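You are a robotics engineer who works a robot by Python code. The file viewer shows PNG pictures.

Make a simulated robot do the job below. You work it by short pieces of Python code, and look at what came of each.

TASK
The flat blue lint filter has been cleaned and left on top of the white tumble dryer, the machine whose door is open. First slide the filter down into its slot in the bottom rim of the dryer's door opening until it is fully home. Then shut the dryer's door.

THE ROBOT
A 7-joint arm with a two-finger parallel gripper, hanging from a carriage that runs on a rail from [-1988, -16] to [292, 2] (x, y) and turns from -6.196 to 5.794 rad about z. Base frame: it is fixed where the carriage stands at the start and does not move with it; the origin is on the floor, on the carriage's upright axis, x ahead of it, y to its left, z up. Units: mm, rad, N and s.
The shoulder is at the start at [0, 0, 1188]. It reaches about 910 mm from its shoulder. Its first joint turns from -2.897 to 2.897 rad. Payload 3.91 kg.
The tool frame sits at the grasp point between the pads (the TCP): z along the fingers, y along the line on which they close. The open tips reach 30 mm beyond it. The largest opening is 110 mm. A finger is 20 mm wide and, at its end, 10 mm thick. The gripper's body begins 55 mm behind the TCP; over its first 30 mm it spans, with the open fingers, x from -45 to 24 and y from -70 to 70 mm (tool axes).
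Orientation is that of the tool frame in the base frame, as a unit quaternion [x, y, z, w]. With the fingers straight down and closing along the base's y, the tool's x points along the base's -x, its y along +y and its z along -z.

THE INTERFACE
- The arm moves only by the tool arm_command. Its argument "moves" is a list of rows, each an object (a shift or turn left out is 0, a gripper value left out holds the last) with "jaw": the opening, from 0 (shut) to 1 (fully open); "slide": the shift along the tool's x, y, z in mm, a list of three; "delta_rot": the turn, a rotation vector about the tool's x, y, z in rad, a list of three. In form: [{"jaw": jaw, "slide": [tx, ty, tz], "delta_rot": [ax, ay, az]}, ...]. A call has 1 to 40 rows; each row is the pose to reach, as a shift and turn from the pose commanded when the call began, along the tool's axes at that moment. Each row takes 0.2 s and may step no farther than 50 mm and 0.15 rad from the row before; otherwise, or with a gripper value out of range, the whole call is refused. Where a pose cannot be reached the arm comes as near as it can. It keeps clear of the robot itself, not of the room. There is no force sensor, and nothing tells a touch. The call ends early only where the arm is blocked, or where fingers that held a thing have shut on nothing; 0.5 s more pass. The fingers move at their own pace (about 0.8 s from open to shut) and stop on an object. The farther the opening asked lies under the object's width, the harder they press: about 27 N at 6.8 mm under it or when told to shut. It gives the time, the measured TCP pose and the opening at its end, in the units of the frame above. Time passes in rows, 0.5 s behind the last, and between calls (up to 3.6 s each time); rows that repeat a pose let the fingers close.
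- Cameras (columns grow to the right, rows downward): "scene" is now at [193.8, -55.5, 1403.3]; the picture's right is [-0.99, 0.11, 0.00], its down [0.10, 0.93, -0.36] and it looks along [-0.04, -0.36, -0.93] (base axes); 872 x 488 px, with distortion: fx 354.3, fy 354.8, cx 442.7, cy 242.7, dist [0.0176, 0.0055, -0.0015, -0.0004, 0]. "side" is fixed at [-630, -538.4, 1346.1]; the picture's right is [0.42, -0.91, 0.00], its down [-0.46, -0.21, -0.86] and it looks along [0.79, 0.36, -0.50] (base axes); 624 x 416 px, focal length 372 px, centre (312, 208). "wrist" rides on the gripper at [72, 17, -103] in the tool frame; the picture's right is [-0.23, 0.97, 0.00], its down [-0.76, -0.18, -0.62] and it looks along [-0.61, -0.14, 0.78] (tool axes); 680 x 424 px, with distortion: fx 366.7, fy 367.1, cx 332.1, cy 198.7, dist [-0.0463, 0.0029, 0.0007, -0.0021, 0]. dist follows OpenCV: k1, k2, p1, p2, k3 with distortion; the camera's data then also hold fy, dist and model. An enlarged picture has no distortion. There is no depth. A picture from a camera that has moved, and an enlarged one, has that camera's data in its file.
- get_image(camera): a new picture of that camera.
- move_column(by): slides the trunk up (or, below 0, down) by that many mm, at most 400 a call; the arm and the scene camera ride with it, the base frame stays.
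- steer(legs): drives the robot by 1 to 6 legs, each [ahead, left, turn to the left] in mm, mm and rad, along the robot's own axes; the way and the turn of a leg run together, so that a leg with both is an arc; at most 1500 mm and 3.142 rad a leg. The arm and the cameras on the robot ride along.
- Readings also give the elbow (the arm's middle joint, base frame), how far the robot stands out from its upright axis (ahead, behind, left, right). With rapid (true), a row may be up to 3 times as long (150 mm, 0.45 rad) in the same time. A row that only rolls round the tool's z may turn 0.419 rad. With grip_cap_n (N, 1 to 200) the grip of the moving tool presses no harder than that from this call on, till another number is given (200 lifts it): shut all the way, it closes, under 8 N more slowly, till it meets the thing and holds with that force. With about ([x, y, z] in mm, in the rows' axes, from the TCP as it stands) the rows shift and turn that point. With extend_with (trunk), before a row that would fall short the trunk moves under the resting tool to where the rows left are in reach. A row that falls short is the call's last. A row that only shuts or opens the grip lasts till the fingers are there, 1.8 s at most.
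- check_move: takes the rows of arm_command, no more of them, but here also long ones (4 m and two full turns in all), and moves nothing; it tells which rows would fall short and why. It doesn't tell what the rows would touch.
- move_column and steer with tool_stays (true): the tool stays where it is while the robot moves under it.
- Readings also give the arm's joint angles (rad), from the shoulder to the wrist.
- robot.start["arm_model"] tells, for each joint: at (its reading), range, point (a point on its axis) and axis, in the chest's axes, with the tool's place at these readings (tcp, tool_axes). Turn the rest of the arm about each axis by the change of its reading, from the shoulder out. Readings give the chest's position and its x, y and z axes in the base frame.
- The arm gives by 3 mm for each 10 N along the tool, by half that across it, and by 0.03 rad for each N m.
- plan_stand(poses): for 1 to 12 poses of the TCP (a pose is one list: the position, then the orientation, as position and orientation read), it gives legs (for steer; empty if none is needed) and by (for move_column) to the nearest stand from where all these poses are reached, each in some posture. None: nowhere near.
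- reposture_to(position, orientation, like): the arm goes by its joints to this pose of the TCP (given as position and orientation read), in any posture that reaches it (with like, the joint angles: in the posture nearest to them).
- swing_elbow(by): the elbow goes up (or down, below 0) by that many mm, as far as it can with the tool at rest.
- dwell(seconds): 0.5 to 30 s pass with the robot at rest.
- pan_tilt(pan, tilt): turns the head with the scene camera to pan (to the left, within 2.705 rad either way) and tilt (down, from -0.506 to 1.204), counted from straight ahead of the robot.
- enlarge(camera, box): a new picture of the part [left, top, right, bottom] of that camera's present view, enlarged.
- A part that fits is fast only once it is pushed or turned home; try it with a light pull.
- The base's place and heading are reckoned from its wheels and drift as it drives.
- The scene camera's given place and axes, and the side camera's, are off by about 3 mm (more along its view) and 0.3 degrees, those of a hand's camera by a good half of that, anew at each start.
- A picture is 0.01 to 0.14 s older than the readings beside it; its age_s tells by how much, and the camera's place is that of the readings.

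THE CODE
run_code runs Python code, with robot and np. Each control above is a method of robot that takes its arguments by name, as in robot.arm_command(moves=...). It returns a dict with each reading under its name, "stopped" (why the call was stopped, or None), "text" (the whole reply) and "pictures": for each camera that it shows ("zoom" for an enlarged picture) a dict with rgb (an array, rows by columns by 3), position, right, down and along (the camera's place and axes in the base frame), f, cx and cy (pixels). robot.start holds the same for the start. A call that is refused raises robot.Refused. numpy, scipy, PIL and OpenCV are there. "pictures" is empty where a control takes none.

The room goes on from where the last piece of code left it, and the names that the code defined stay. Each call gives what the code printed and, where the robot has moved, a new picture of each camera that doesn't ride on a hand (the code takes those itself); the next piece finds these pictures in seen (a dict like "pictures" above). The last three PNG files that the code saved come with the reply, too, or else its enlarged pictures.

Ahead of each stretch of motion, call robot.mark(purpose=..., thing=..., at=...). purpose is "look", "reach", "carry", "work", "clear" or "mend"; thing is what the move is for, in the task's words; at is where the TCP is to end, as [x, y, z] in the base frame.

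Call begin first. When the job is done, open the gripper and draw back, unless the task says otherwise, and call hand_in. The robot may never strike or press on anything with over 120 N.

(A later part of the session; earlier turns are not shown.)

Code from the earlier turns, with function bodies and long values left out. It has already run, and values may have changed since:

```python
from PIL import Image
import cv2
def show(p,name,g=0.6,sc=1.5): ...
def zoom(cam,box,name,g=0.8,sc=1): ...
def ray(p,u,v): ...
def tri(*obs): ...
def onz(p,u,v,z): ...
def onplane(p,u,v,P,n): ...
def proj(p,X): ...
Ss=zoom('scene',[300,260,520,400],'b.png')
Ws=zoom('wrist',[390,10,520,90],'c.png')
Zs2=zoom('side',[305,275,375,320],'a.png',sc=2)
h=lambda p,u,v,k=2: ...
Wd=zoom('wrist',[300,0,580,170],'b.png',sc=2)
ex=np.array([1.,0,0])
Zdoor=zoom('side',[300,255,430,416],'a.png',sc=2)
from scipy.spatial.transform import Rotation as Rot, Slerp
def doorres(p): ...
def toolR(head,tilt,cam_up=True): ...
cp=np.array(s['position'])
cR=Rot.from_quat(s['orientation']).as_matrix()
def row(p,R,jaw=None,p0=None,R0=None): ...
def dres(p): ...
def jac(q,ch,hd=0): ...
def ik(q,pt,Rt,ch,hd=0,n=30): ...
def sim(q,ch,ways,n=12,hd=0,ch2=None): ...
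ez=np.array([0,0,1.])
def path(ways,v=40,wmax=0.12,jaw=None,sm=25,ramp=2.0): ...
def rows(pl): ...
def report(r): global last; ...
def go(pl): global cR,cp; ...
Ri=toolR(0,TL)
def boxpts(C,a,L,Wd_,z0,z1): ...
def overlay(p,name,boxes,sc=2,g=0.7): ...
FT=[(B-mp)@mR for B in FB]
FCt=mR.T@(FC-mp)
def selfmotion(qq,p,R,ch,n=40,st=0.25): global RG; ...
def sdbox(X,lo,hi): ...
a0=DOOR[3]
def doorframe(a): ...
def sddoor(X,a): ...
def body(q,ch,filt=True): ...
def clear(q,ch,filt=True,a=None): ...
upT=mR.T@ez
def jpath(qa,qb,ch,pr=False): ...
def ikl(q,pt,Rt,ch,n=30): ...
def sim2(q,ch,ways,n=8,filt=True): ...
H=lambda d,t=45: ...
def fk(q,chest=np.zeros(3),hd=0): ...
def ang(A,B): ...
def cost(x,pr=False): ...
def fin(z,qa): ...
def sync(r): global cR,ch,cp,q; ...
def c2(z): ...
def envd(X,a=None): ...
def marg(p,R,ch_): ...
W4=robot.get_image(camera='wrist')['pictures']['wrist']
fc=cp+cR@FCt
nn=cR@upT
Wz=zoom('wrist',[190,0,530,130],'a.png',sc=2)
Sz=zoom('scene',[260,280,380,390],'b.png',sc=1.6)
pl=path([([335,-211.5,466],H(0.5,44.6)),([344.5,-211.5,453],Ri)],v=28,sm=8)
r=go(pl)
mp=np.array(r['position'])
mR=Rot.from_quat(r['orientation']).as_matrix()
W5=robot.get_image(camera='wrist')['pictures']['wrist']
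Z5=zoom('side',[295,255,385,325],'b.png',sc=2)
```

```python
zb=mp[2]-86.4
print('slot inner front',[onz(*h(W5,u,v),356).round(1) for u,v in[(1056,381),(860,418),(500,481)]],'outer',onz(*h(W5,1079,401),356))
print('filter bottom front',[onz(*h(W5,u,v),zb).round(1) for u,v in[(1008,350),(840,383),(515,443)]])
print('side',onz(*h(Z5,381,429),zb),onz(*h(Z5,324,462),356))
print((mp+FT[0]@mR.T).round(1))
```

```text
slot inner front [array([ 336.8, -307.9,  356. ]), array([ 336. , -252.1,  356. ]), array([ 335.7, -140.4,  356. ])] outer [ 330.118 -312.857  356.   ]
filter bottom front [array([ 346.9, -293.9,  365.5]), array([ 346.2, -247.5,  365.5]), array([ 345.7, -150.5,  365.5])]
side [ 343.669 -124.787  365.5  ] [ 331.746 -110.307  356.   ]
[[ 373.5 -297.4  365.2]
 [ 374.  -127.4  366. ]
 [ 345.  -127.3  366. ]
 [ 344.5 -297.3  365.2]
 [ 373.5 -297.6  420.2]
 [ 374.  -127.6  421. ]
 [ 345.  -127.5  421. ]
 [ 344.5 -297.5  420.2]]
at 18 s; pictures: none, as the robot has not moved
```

```python
T=cp+[-2.3,-1.5,0]
robot.mark(purpose='work',thing='lint filter',at=[T[0],T[1],418])
pl=[(np.array([T[0],T[1],z]),Ri,None) for z in(450,443,435,428,422,418,414,411,409)]
r=go(pl)
mp=np.array(r['position']);mR=Rot.from_quat(r['orientation']).as_matrix(); print(np.degrees(Rot.from_matrix(mR@Ri.T).as_rotvec()))
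W6=robot.get_image(camera='wrist')['pictures']['wrist']; show(W6,'a.png',0.7,2)
Z6=zoom('side',[295,255,385,325],'b.png',sc=2)
S6=zoom('scene',[260,280,380,390],'c.png',sc=1.6)
```

```text
{'stopped': None, 'time': 20.1, 'position': [344.3, -214.6, 418.2], 'orientation': [0.92, 0.001, 0.392, -0.002], 'opening': 59.4, 'joint angles': [0.12, 0.942, 2.416, 0.763, 2.899, 0.733, -2.316], 'elbow': [84.9, -60.8, 848.7], "joints allow a turn about the tool's z of": [5.411, -0.698], 'trunk travel left (down, up)': [-2.0, 578.0], 'robot x, y, heading': [-184.5, -2.0, 0.0], 'chest position': [-181.4, -2.1, 1081.1], 'head pan, tilt': [-1.682, 1.201]}
[ 0.168 -1.156  0.194]
b.png (416, 624, 3) {'position': array([-630. , -538.4, 1346.1]), 'right': array([ 0.415, -0.91 ,  0.   ]), 'down': array([-0.459, -0.209, -0.864]), 'along': array([ 0.786,  0.359, -0.504]), 'f': 2212.8, 'cx': 145.6, 'cy': -279.3, 'age_s': 0.048}
c.png (487, 872, 3) {'position': array([  12.8,  -57.5, 1296.2]), 'right': array([-0.994,  0.112, -0.   ]), 'down': array([ 0.104,  0.926, -0.362]), 'along': array([-0.04 , -0.36 , -0.932]), 'f': 1574.6, 'cx': 978.7, 'cy': -165.3, 'age_s': 0.041}
at 20 s; pictures: scene, side, a.png, b.png, c.png
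```

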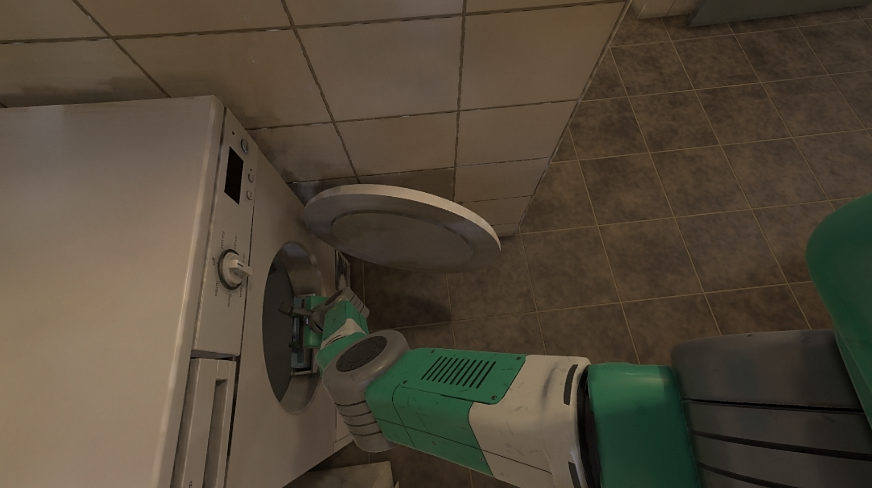

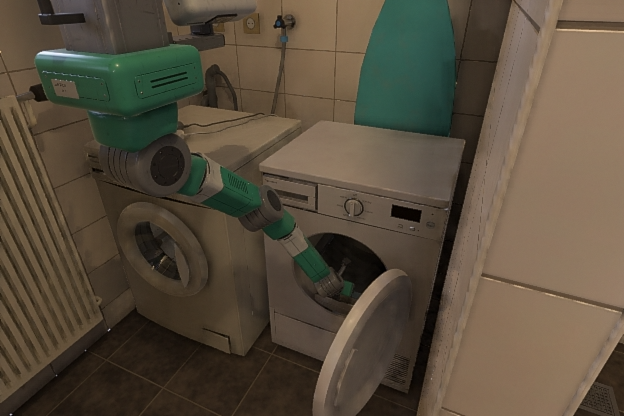

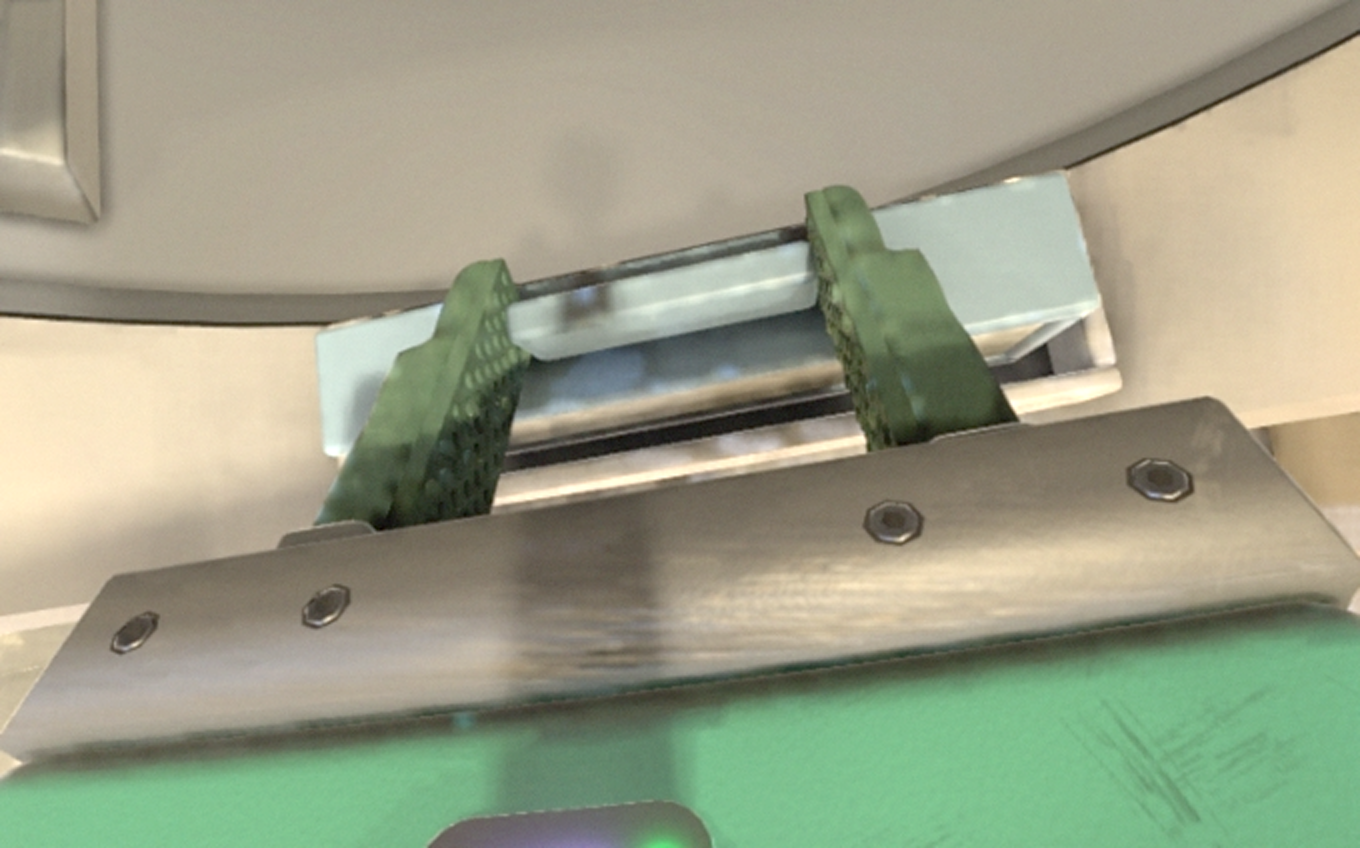

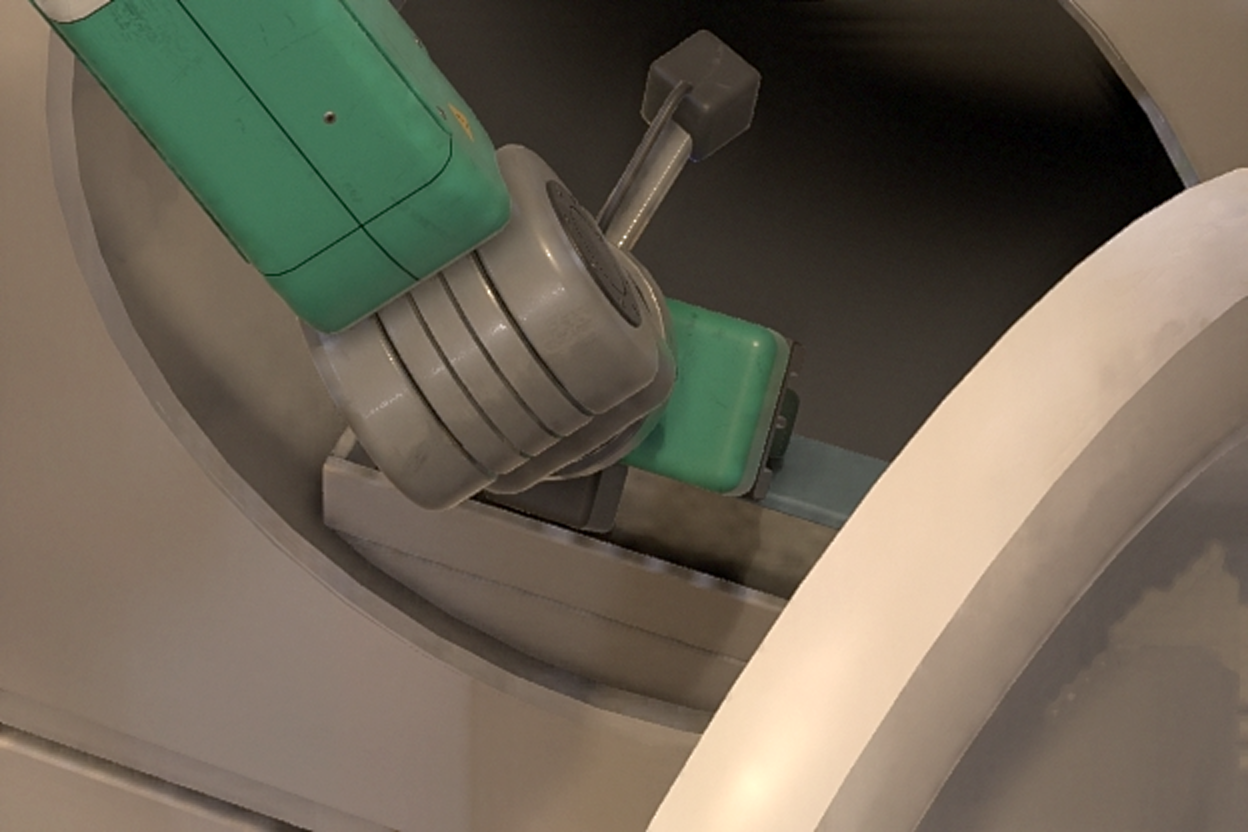

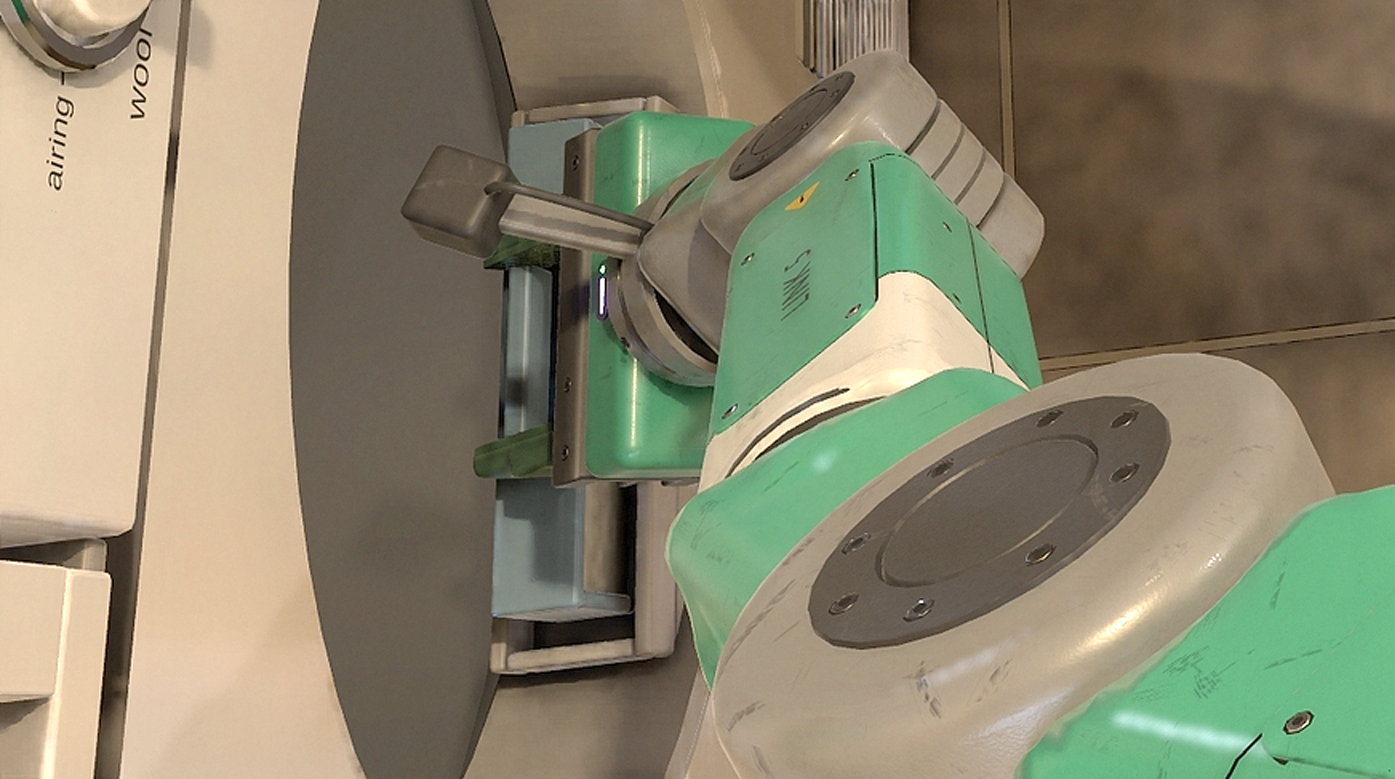

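```python
robot.mark(purpose='work',thing='lint filter',at=[T[0],T[1],421])
r=go([(np.array([T[0],T[1],z]),Ri,None) for z in(415,419,421)])
W7=robot.get_image(camera='wrist')['pictures']['wrist']; show(W7,'a.png',0.7,2)
Z7=zoom('side',[295,255,385,325],'b.png',sc=2)
```

```text
{'stopped': None, 'time': 21.0, 'position': [343.7, -214.3, 419.4], 'orientation': [0.923, -0.001, 0.385, -0.002], 'opening': 59.1, 'joint angles': [0.106, 0.962, 2.419, 0.799, 2.878, 0.735, -2.293], 'elbow': [88.3, -55.1, 854.1], "joints allow a turn about the tool's z of": [5.411, -0.698], 'trunk travel left (down, up)': [-2.0, 578.0], 'robot x, y, heading': [-184.4, -2.0, 0.0], 'chest position': [-180.6, -2.0, 1081.8], 'head pan, tilt': [-1.682, 1.201]}
b.png (416, 624, 3) {'position': array([-630. , -538.4, 1346.1]), 'right': array([ 0.415, -0.91 ,  0.   ]), 'down': array([-0.459, -0.209, -0.864]), 'along': array([ 0.786,  0.359, -0.504]), 'f': 2212.8, 'cx': 145.6, 'cy': -279.3, 'age_s': 0.062}
at 21 s; pictures: scene, side, a.png, b.png
```

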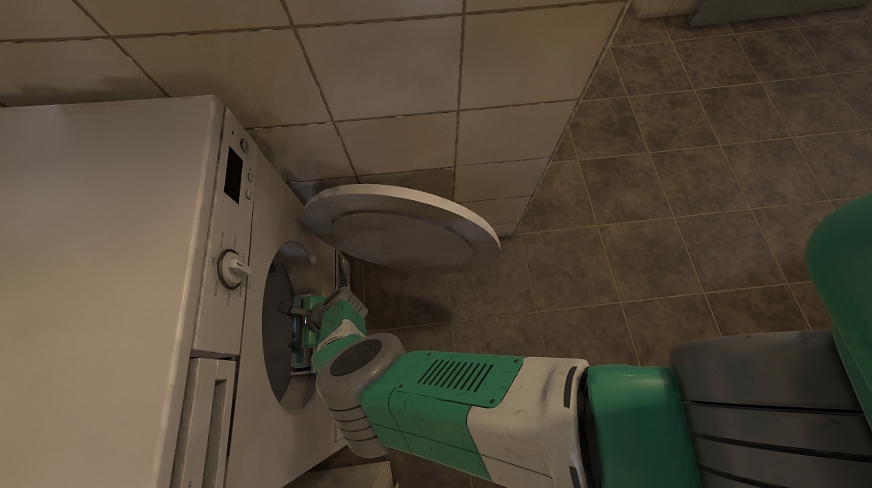

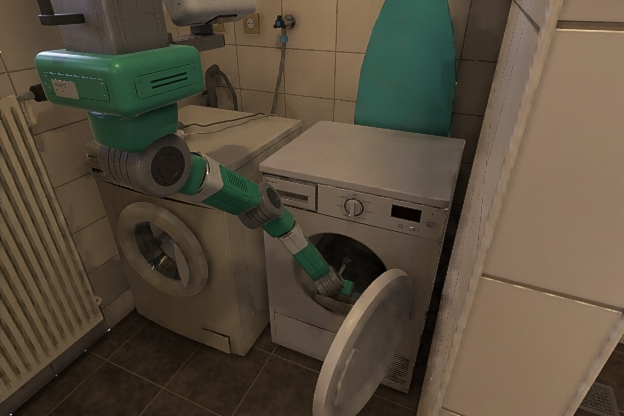

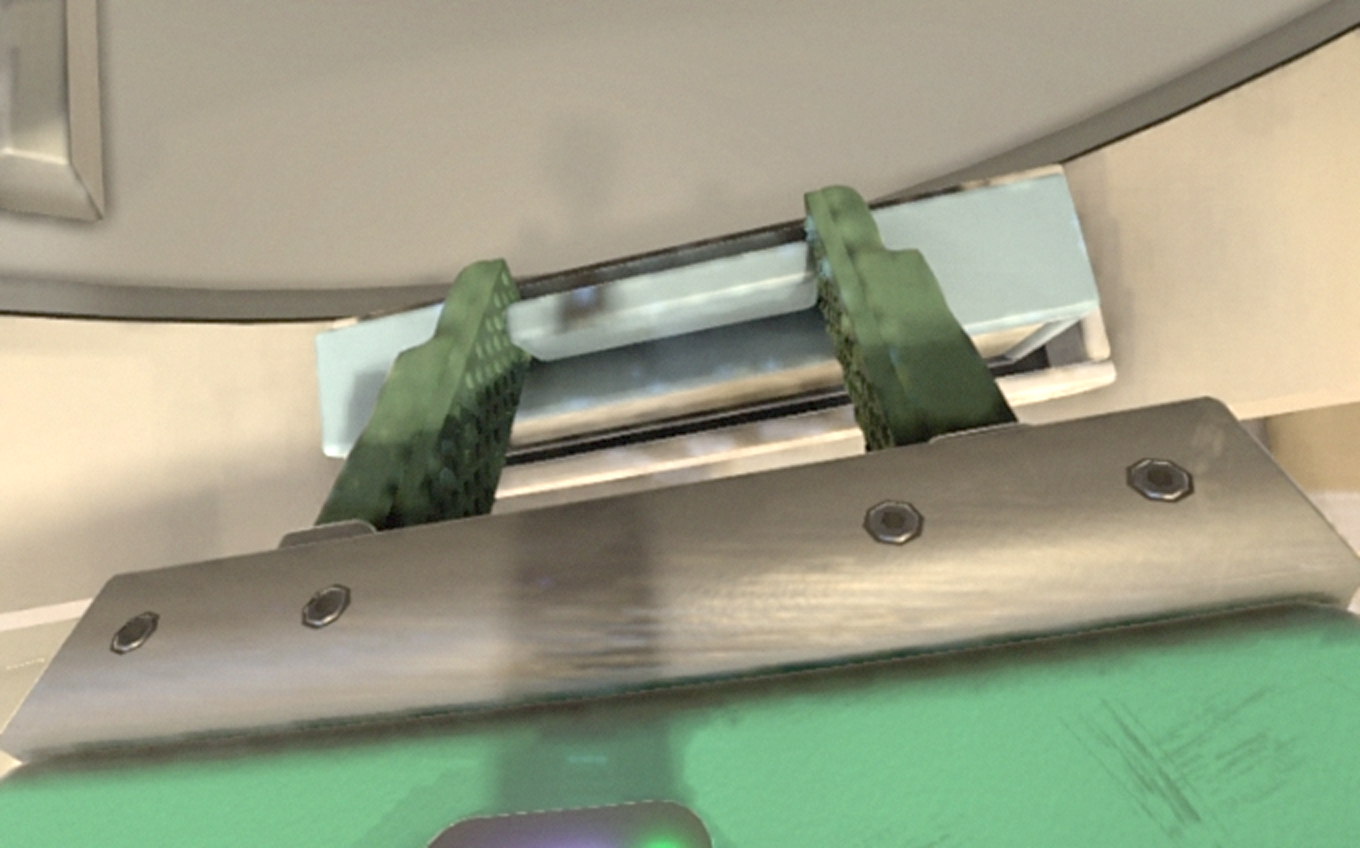

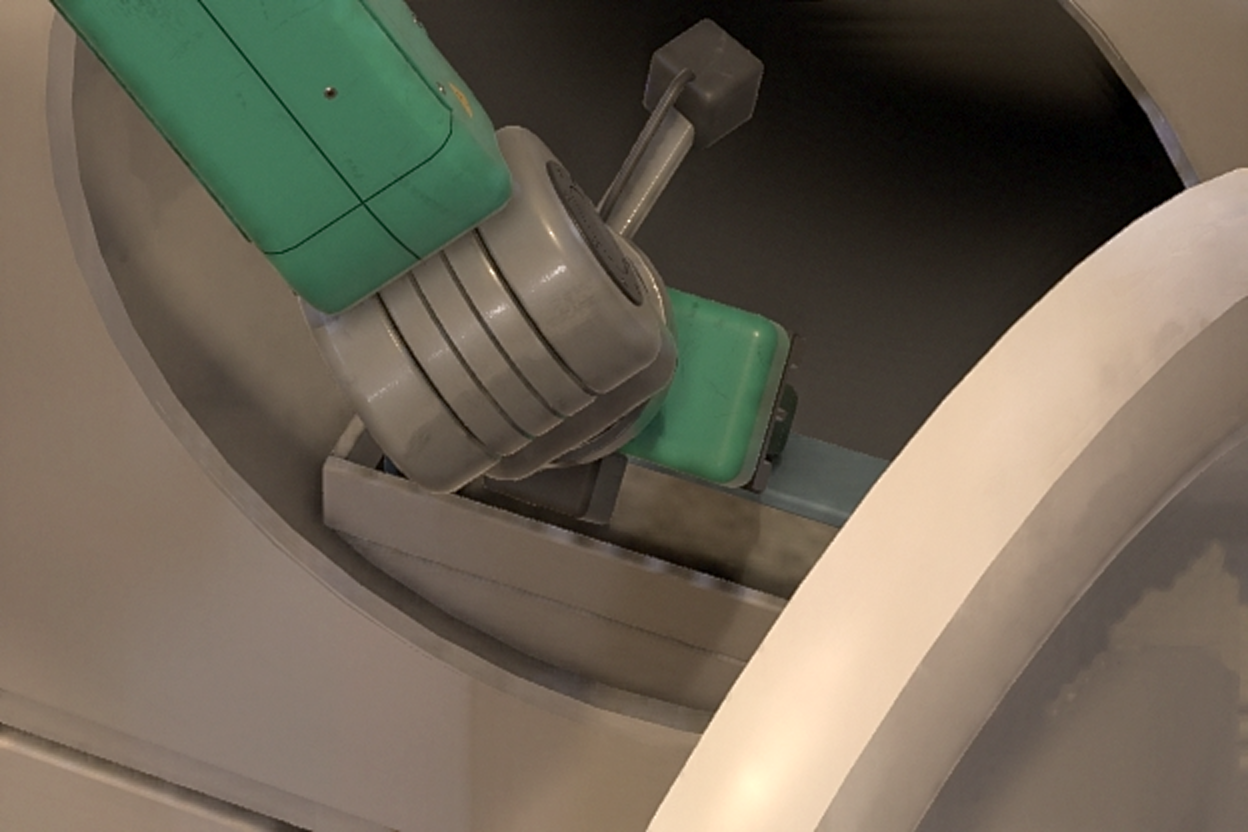

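```python
robot.mark(purpose='work',thing='lint filter',at=[T[0]+1.5,T[1],418])
r=go([(np.array([T[0]+1.5,T[1],z]),Ri,None) for z in(418,413,409,406)])
mp=np.array(r['position']);mR=Rot.from_quat(r['orientation']).as_matrix(); print(np.degrees(Rot.from_matrix(mR@Ri.T).as_rotvec()))
W8=robot.get_image(camera='wrist')['pictures']['wrist']; show(W8,'a.png',0.7,2)
Z8=zoom('side',[295,255,385,325],'b.png',sc=2)
W8z=zoom('wrist',[440,130,580,220],'c.png',g=0.6,sc=2)
```

```text
{'stopped': None, 'time': 22.2, 'position': [345.0, -214.1, 417.5], 'orientation': [0.92, 0.0, 0.392, -0.001], 'opening': 59.1, 'joint angles': [0.12, 0.939, 2.412, 0.761, 2.902, 0.733, -2.314], 'elbow': [83.8, -60.8, 850.5], "joints allow a turn about the tool's z of": [5.411, -0.698], 'trunk travel left (down, up)': [-2.0, 578.0], 'robot x, y, heading': [-184.5, -2.0, 0.0], 'chest position': [-180.7, -2.6, 1080.8], 'head pan, tilt': [-1.682, 1.201]}
[ 0.106 -1.156  0.044]
b.png (416, 624, 3) {'position': array([-630. , -538.4, 1346.1]), 'right': array([ 0.415, -0.91 ,  0.   ]), 'down': array([-0.459, -0.209, -0.864]), 'along': array([ 0.786,  0.359, -0.504]), 'f': 2212.8, 'cx': 145.6, 'cy': -279.3, 'age_s': 0.075}
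c.png (423, 680, 3) {'position': array([ 321.7, -231.3,  541.7]), 'right': array([-0.154, -0.974, -0.166]), 'down': array([-0.978,  0.175, -0.118]), 'along': array([ 0.144,  0.144, -0.979]), 'f': 1682.0, 'cx': -494.1, 'cy': 323.9, 'age_s': 0.042}
at 22 s; pictures: scene, side, a.png, b.png, c.png
```

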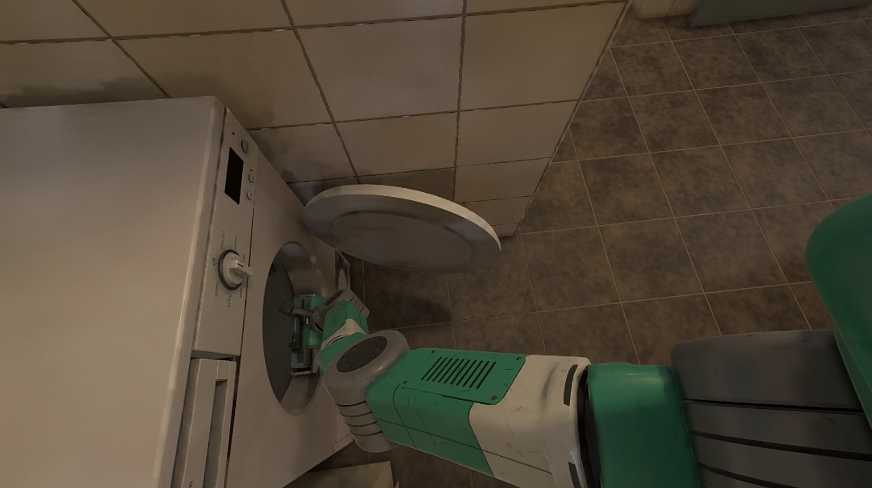

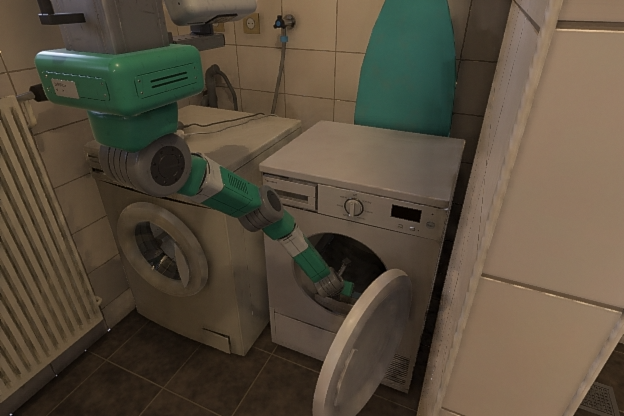

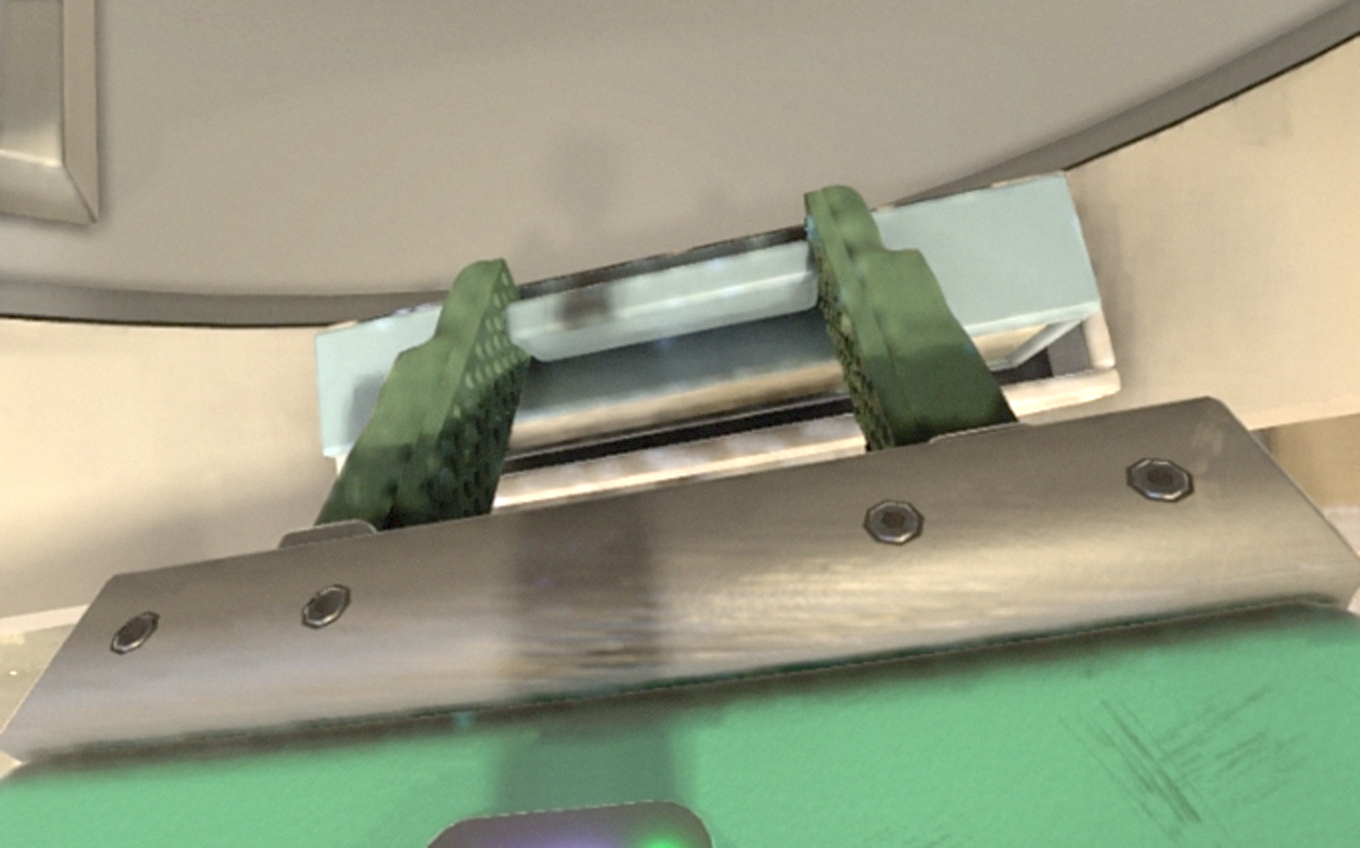

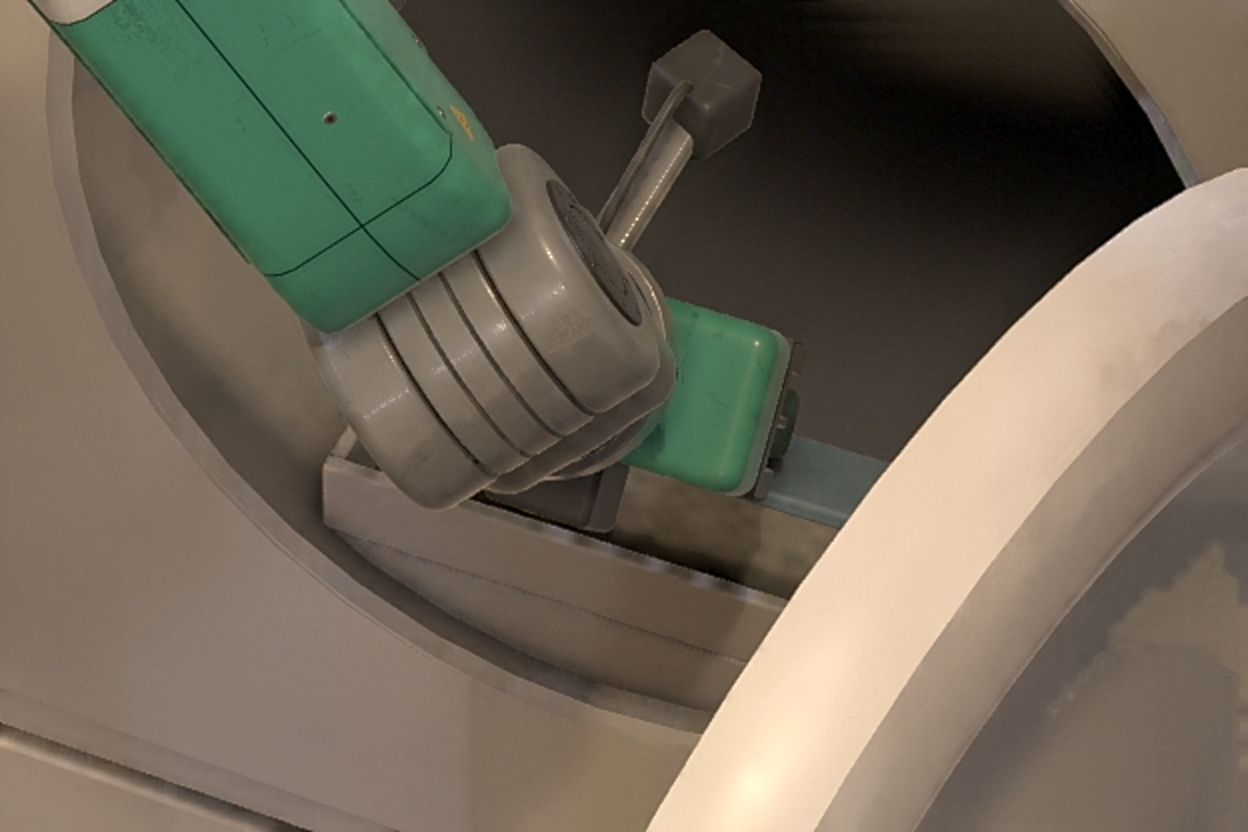

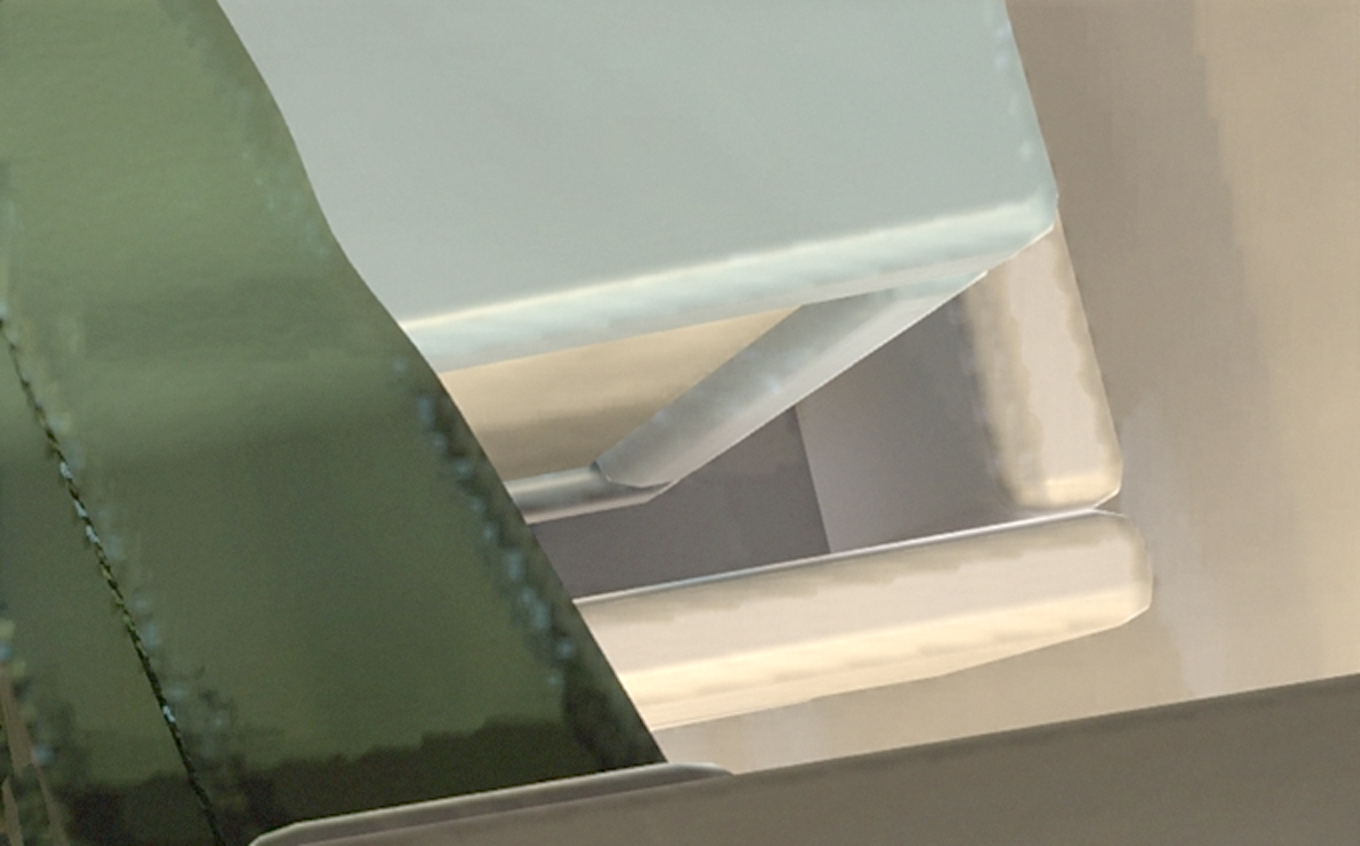

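```python
print(last['text'])
HG=np.array([302.,-449.,0]); q=np.array(last['joint angles']); ch=np.array(last['chest position'])
C,u,n=doorframe(a0); print(doorframe(0))
# outer profile from the edge-on wrist picture and the side picture
def draw(p,name,sc,circs):
    show(p,name,0.8,sc); im=np.array(Image.open(name)); th=np.radians(np.arange(0,360,3))
    for (rad,t),col in zip(circs,[(255,0,0),(0,160,0),(0,0,255),(255,0,255)]):
        for x in (proj(p,C+t*n+rad*(np.outer(np.cos(th),u)+np.outer(np.sin(th),ez)))+.5)*sc-.5: cv2.circle(im,(int(x[0]),int(x[1])),2,col,-1)
    Image.fromarray(im).save(name)
cs=[(236,27.5),(222,42),(190,50)]
draw(Zdoor,'a.png',2,cs); draw(Wd,'b.png',2,cs)
def tipw(a,t,R,uu=125,zz=150):
    C,u,n=doorframe(np.radians(a)); return (C+uu*u+zz*ez+t*n-30*R[:,2],R)
A0=np.degrees(a0)
Rd=H(10,40)
ways=[([320,-212,455],H(1,44)),([220,-212,510],H(8,40)),([60,-240,680],Rd),([-70,-330,765],Rd),tipw(A0,80,Rd,150,240),tipw(A0,80,Rd)]+[tipw(a,58,H(10,40+5*(1-a/75))) for a in(75,60,45,30,15,0)]
qe=sim2(q,ch,ways,filt=False)
```

```text
time: 22.2
position: [345.0, -214.1, 417.5]
orientation: [0.92, 0.0, 0.392, -0.001]
opening: 59.1
joint angles: [0.12, 0.939, 2.412, 0.761, 2.902, 0.733, -2.314]
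elbow: [83.8, -60.8, 850.5]
joints allow a turn about the tool's z of: [5.411, -0.698]
trunk travel left (down, up): [-2.0, 578.0]
robot x, y, heading: [-184.5, -2.0, 0.0]
stands out: [555.0, 94.0, 94.0, 272.0]
chest position: [-180.7, -2.6, 1080.8]
chest axes: [[1.0, -0.0001, 0.0006], [0.0001, 1.0, -0.0003], [-0.0006, 0.0003, 1.0]]
head pan, tilt: [-1.682, 1.201]
(array([ 310.283, -211.77 ,  483.352]), array([-0.,  1.,  0.]), array([-1., -0.,  0.]))
[ 320. -212.  455.] q [ 0.03  1.1   2.49  1.11  2.84  0.89 -2.36] el [122. -35. 894.] 0.001 {'dryer': 45, 'knob': 90, 'wash': 149, 'wall': 268, 'door': 115}
[ 220. -212.  510.] q [-0.05  1.21  2.46  1.59  2.76  1.23 -2.45] el [143.  -9. 928.] 0.0 {'dryer': 39, 'knob': 92, 'wash': 120, 'wall': 257, 'door': 77}
[  60. -240.  680.] q [ 0.    1.3   2.24  2.24  2.57  1.87 -2.62] el [156. -33. 965.] 0.0 {'dryer': 91, 'knob': 96, 'wash': 119, 'wall': 225, 'door': 29}
[ -70. -330.  765.] q [ 0.54  1.45  1.99  2.2   2.03  2.01 -2.98] el [ 102. -214. 1021.] 0.0 {'dryer': 124, 'knob': 174, 'wash': 161, 'wall': 135, 'door': 16}
[-110. -424.  746.] q [ 0.78  1.4   1.92  1.85  2.02  1.96 -2.86] el [  41. -273. 1008.] 0.001 {'dryer': 205, 'knob': 217, 'wash': 335, 'wall': 41, 'door': 119}
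[ -86. -430.  656.] q [ 0.79  1.3   2.05  1.67  2.15  1.8  -2.81] el [  32. -267.  968.] 0.001 {'dryer': 236, 'knob': 233, 'wash': 362, 'wall': 35, 'door': 56}
[ -80. -407.  656.] q [ 0.74  1.3   2.08  1.76  2.17  1.81 -2.85] el [  46. -255.  969.] 0.0 {'dryer': 223, 'knob': 221, 'wash': 354, 'wall': 38, 'door': 49}
[ -56. -314.  656.] q [ 0.56  1.32  2.22  2.04  2.24  1.85 -2.99] el [  90. -209.  971.] 0.001 {'dryer': 184, 'knob': 188, 'wash': 317, 'wall': 70, 'door': 24}
[  -9. -232.  656.] q [ 0.32  1.34  2.38  2.24  2.41  1.87 -3.  ] el [ 134. -133.  974.] 0.0 {'dryer': 147, 'knob': 170, 'wash': 249, 'wall': 161, 'door': 4}
[  58. -164.  655.] q [ 0.13  1.48  2.57  2.32  2.57  1.73 -2.98] el [ 165.  -67. 1018.] 0.0 {'dryer': 145, 'knob': 175, 'wash': 199, 'wall': 242, 'door': 33}
[ 140. -116.  655.] q [-0.23  1.52  2.57  2.29  2.8   1.6  -2.67] el [ 168.   59. 1030.] 0.001 {'dryer': 146, 'knob': 150, 'wash': 110, 'wall': 306, 'door': 100}
[231. -90. 655.] q [-0.31  1.63  2.57  2.13  2.8   1.34 -2.57] el [ 165.   88. 1069.] 0.001 {'dryer': 70, 'knob': 85, 'wash': 112, 'wall': 351, 'door': 162}
at 22 s; pictures: a.png, b.png
```

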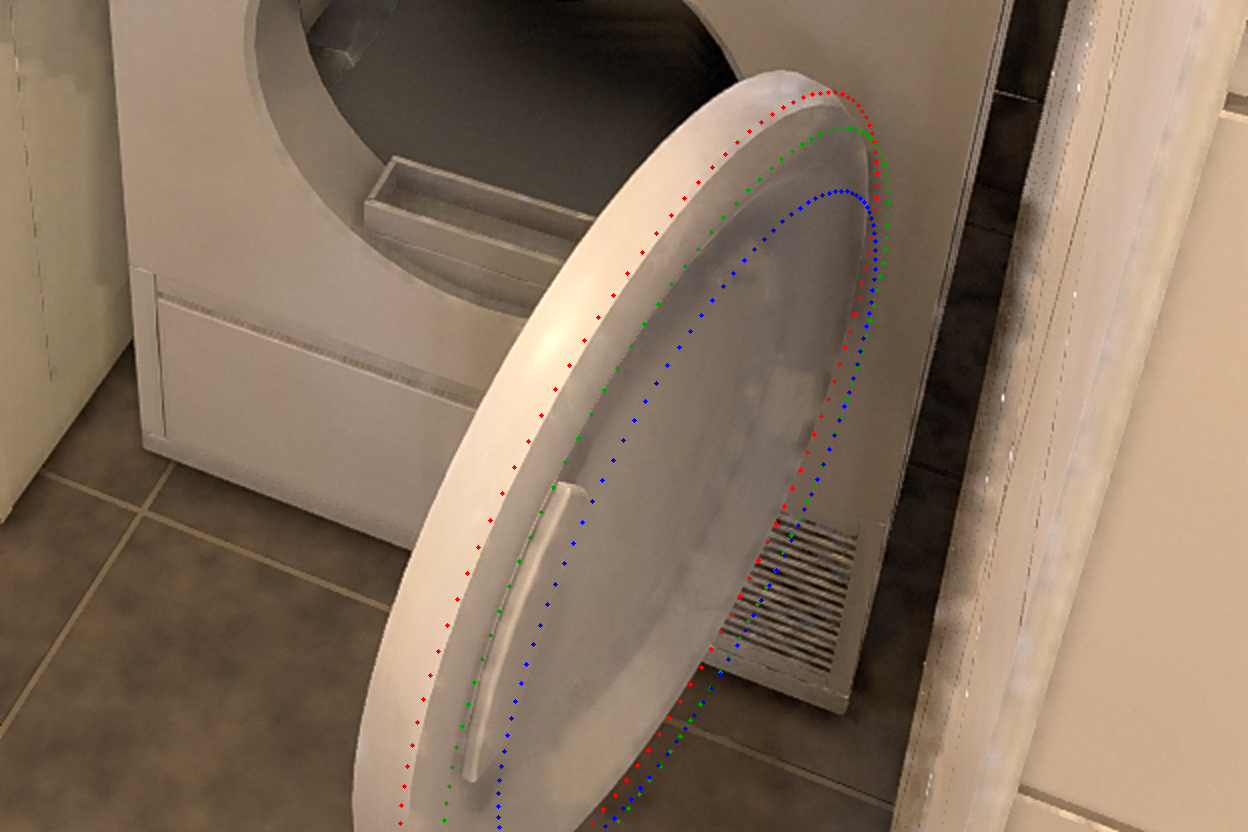

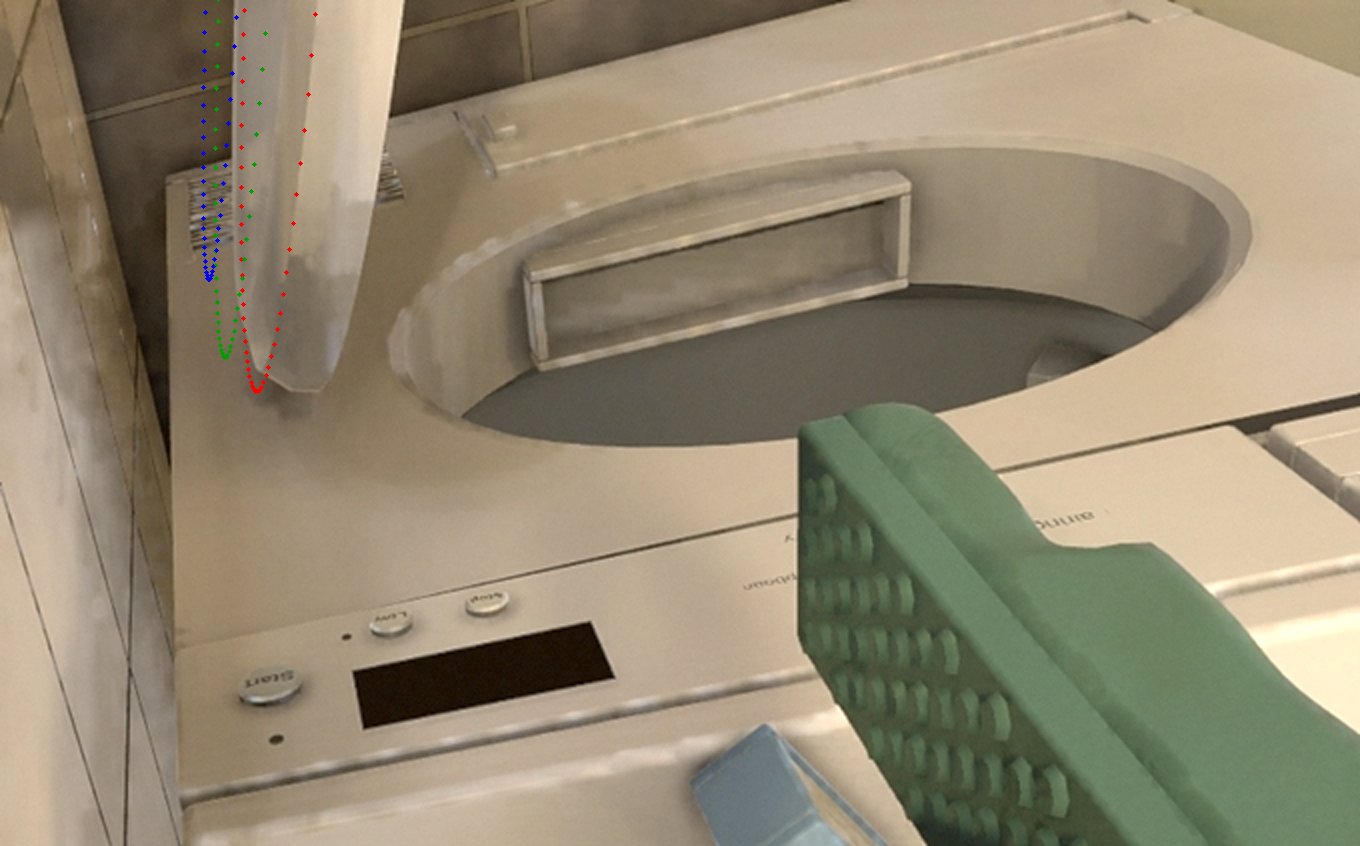

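```python
robot.mark(purpose='clear',thing='lint filter',at=[225,-212,505])
p1=np.array([cp[0],cp[1],416.]); 
_cp=cp; cp=p1
rest=path([([338,-213,452],H(0.5,44.5)),([225,-212,505],H(7,40))],v=32,sm=12,jaw=0.75); cp=_cp
pl=[(p1,Ri,None),(p1,Ri,0.75)]+rest
print(robot.check_move(moves=rows(pl))['text'])
r=go(pl)
W9=robot.get_image(camera='wrist')['pictures']['wrist']; Wz9=zoom('wrist',[190,0,530,160],'a.png',sc=2)
S9=zoom('scene',[260,280,380,390],'b.png',sc=1.6)
Z9=zoom('side',[295,255,385,325],'c.png',sc=2)
```

```text
every row is in reach
{'stopped': None, 'time': 25.0, 'position': [227.4, -214.1, 504.4], 'orientation': [0.938, 0.057, 0.342, -0.022], 'opening': 82.1, 'joint angles': [-0.065, 1.194, 2.44, 1.559, 2.775, 1.215, -2.407], 'elbow': [142.4, -4.6, 920.9], "joints allow a turn about the tool's z of": [5.585, -0.698], 'trunk travel left (down, up)': [-2.0, 578.0], 'robot x, y, heading': [-184.4, -2.0, 0.0], 'chest position': [-180.4, -2.4, 1079.7], 'head pan, tilt': [-1.682, 1.201]}
a.png (423, 680, 3) {'position': array([ 218.8, -232.9,  630.8]), 'right': array([-0.052, -0.988, -0.146]), 'down': array([-0.998,  0.054, -0.013]), 'along': array([ 0.021,  0.146, -0.989]), 'f': 713.8, 'cx': 281.4, 'cy': 448.9, 'age_s': 0.033}
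b.png (487, 872, 3) {'position': array([  12.6,  -57.3, 1294.4]), 'right': array([-0.994,  0.112,  0.   ]), 'down': array([ 0.104,  0.926, -0.362]), 'along': array([-0.04 , -0.36 , -0.932]), 'f': 1574.6, 'cx': 978.7, 'cy': -165.3, 'age_s': 0.026}
c.png (416, 624, 3) {'position': array([-630. , -538.4, 1346.1]), 'right': array([ 0.415, -0.91 ,  0.   ]), 'down': array([-0.459, -0.209, -0.864]), 'along': array([ 0.786,  0.359, -0.504]), 'f': 2212.8, 'cx': 145.6, 'cy': -279.3, 'age_s': 0.067}
at 25 s; pictures: scene, side, a.png, b.png, c.png
```

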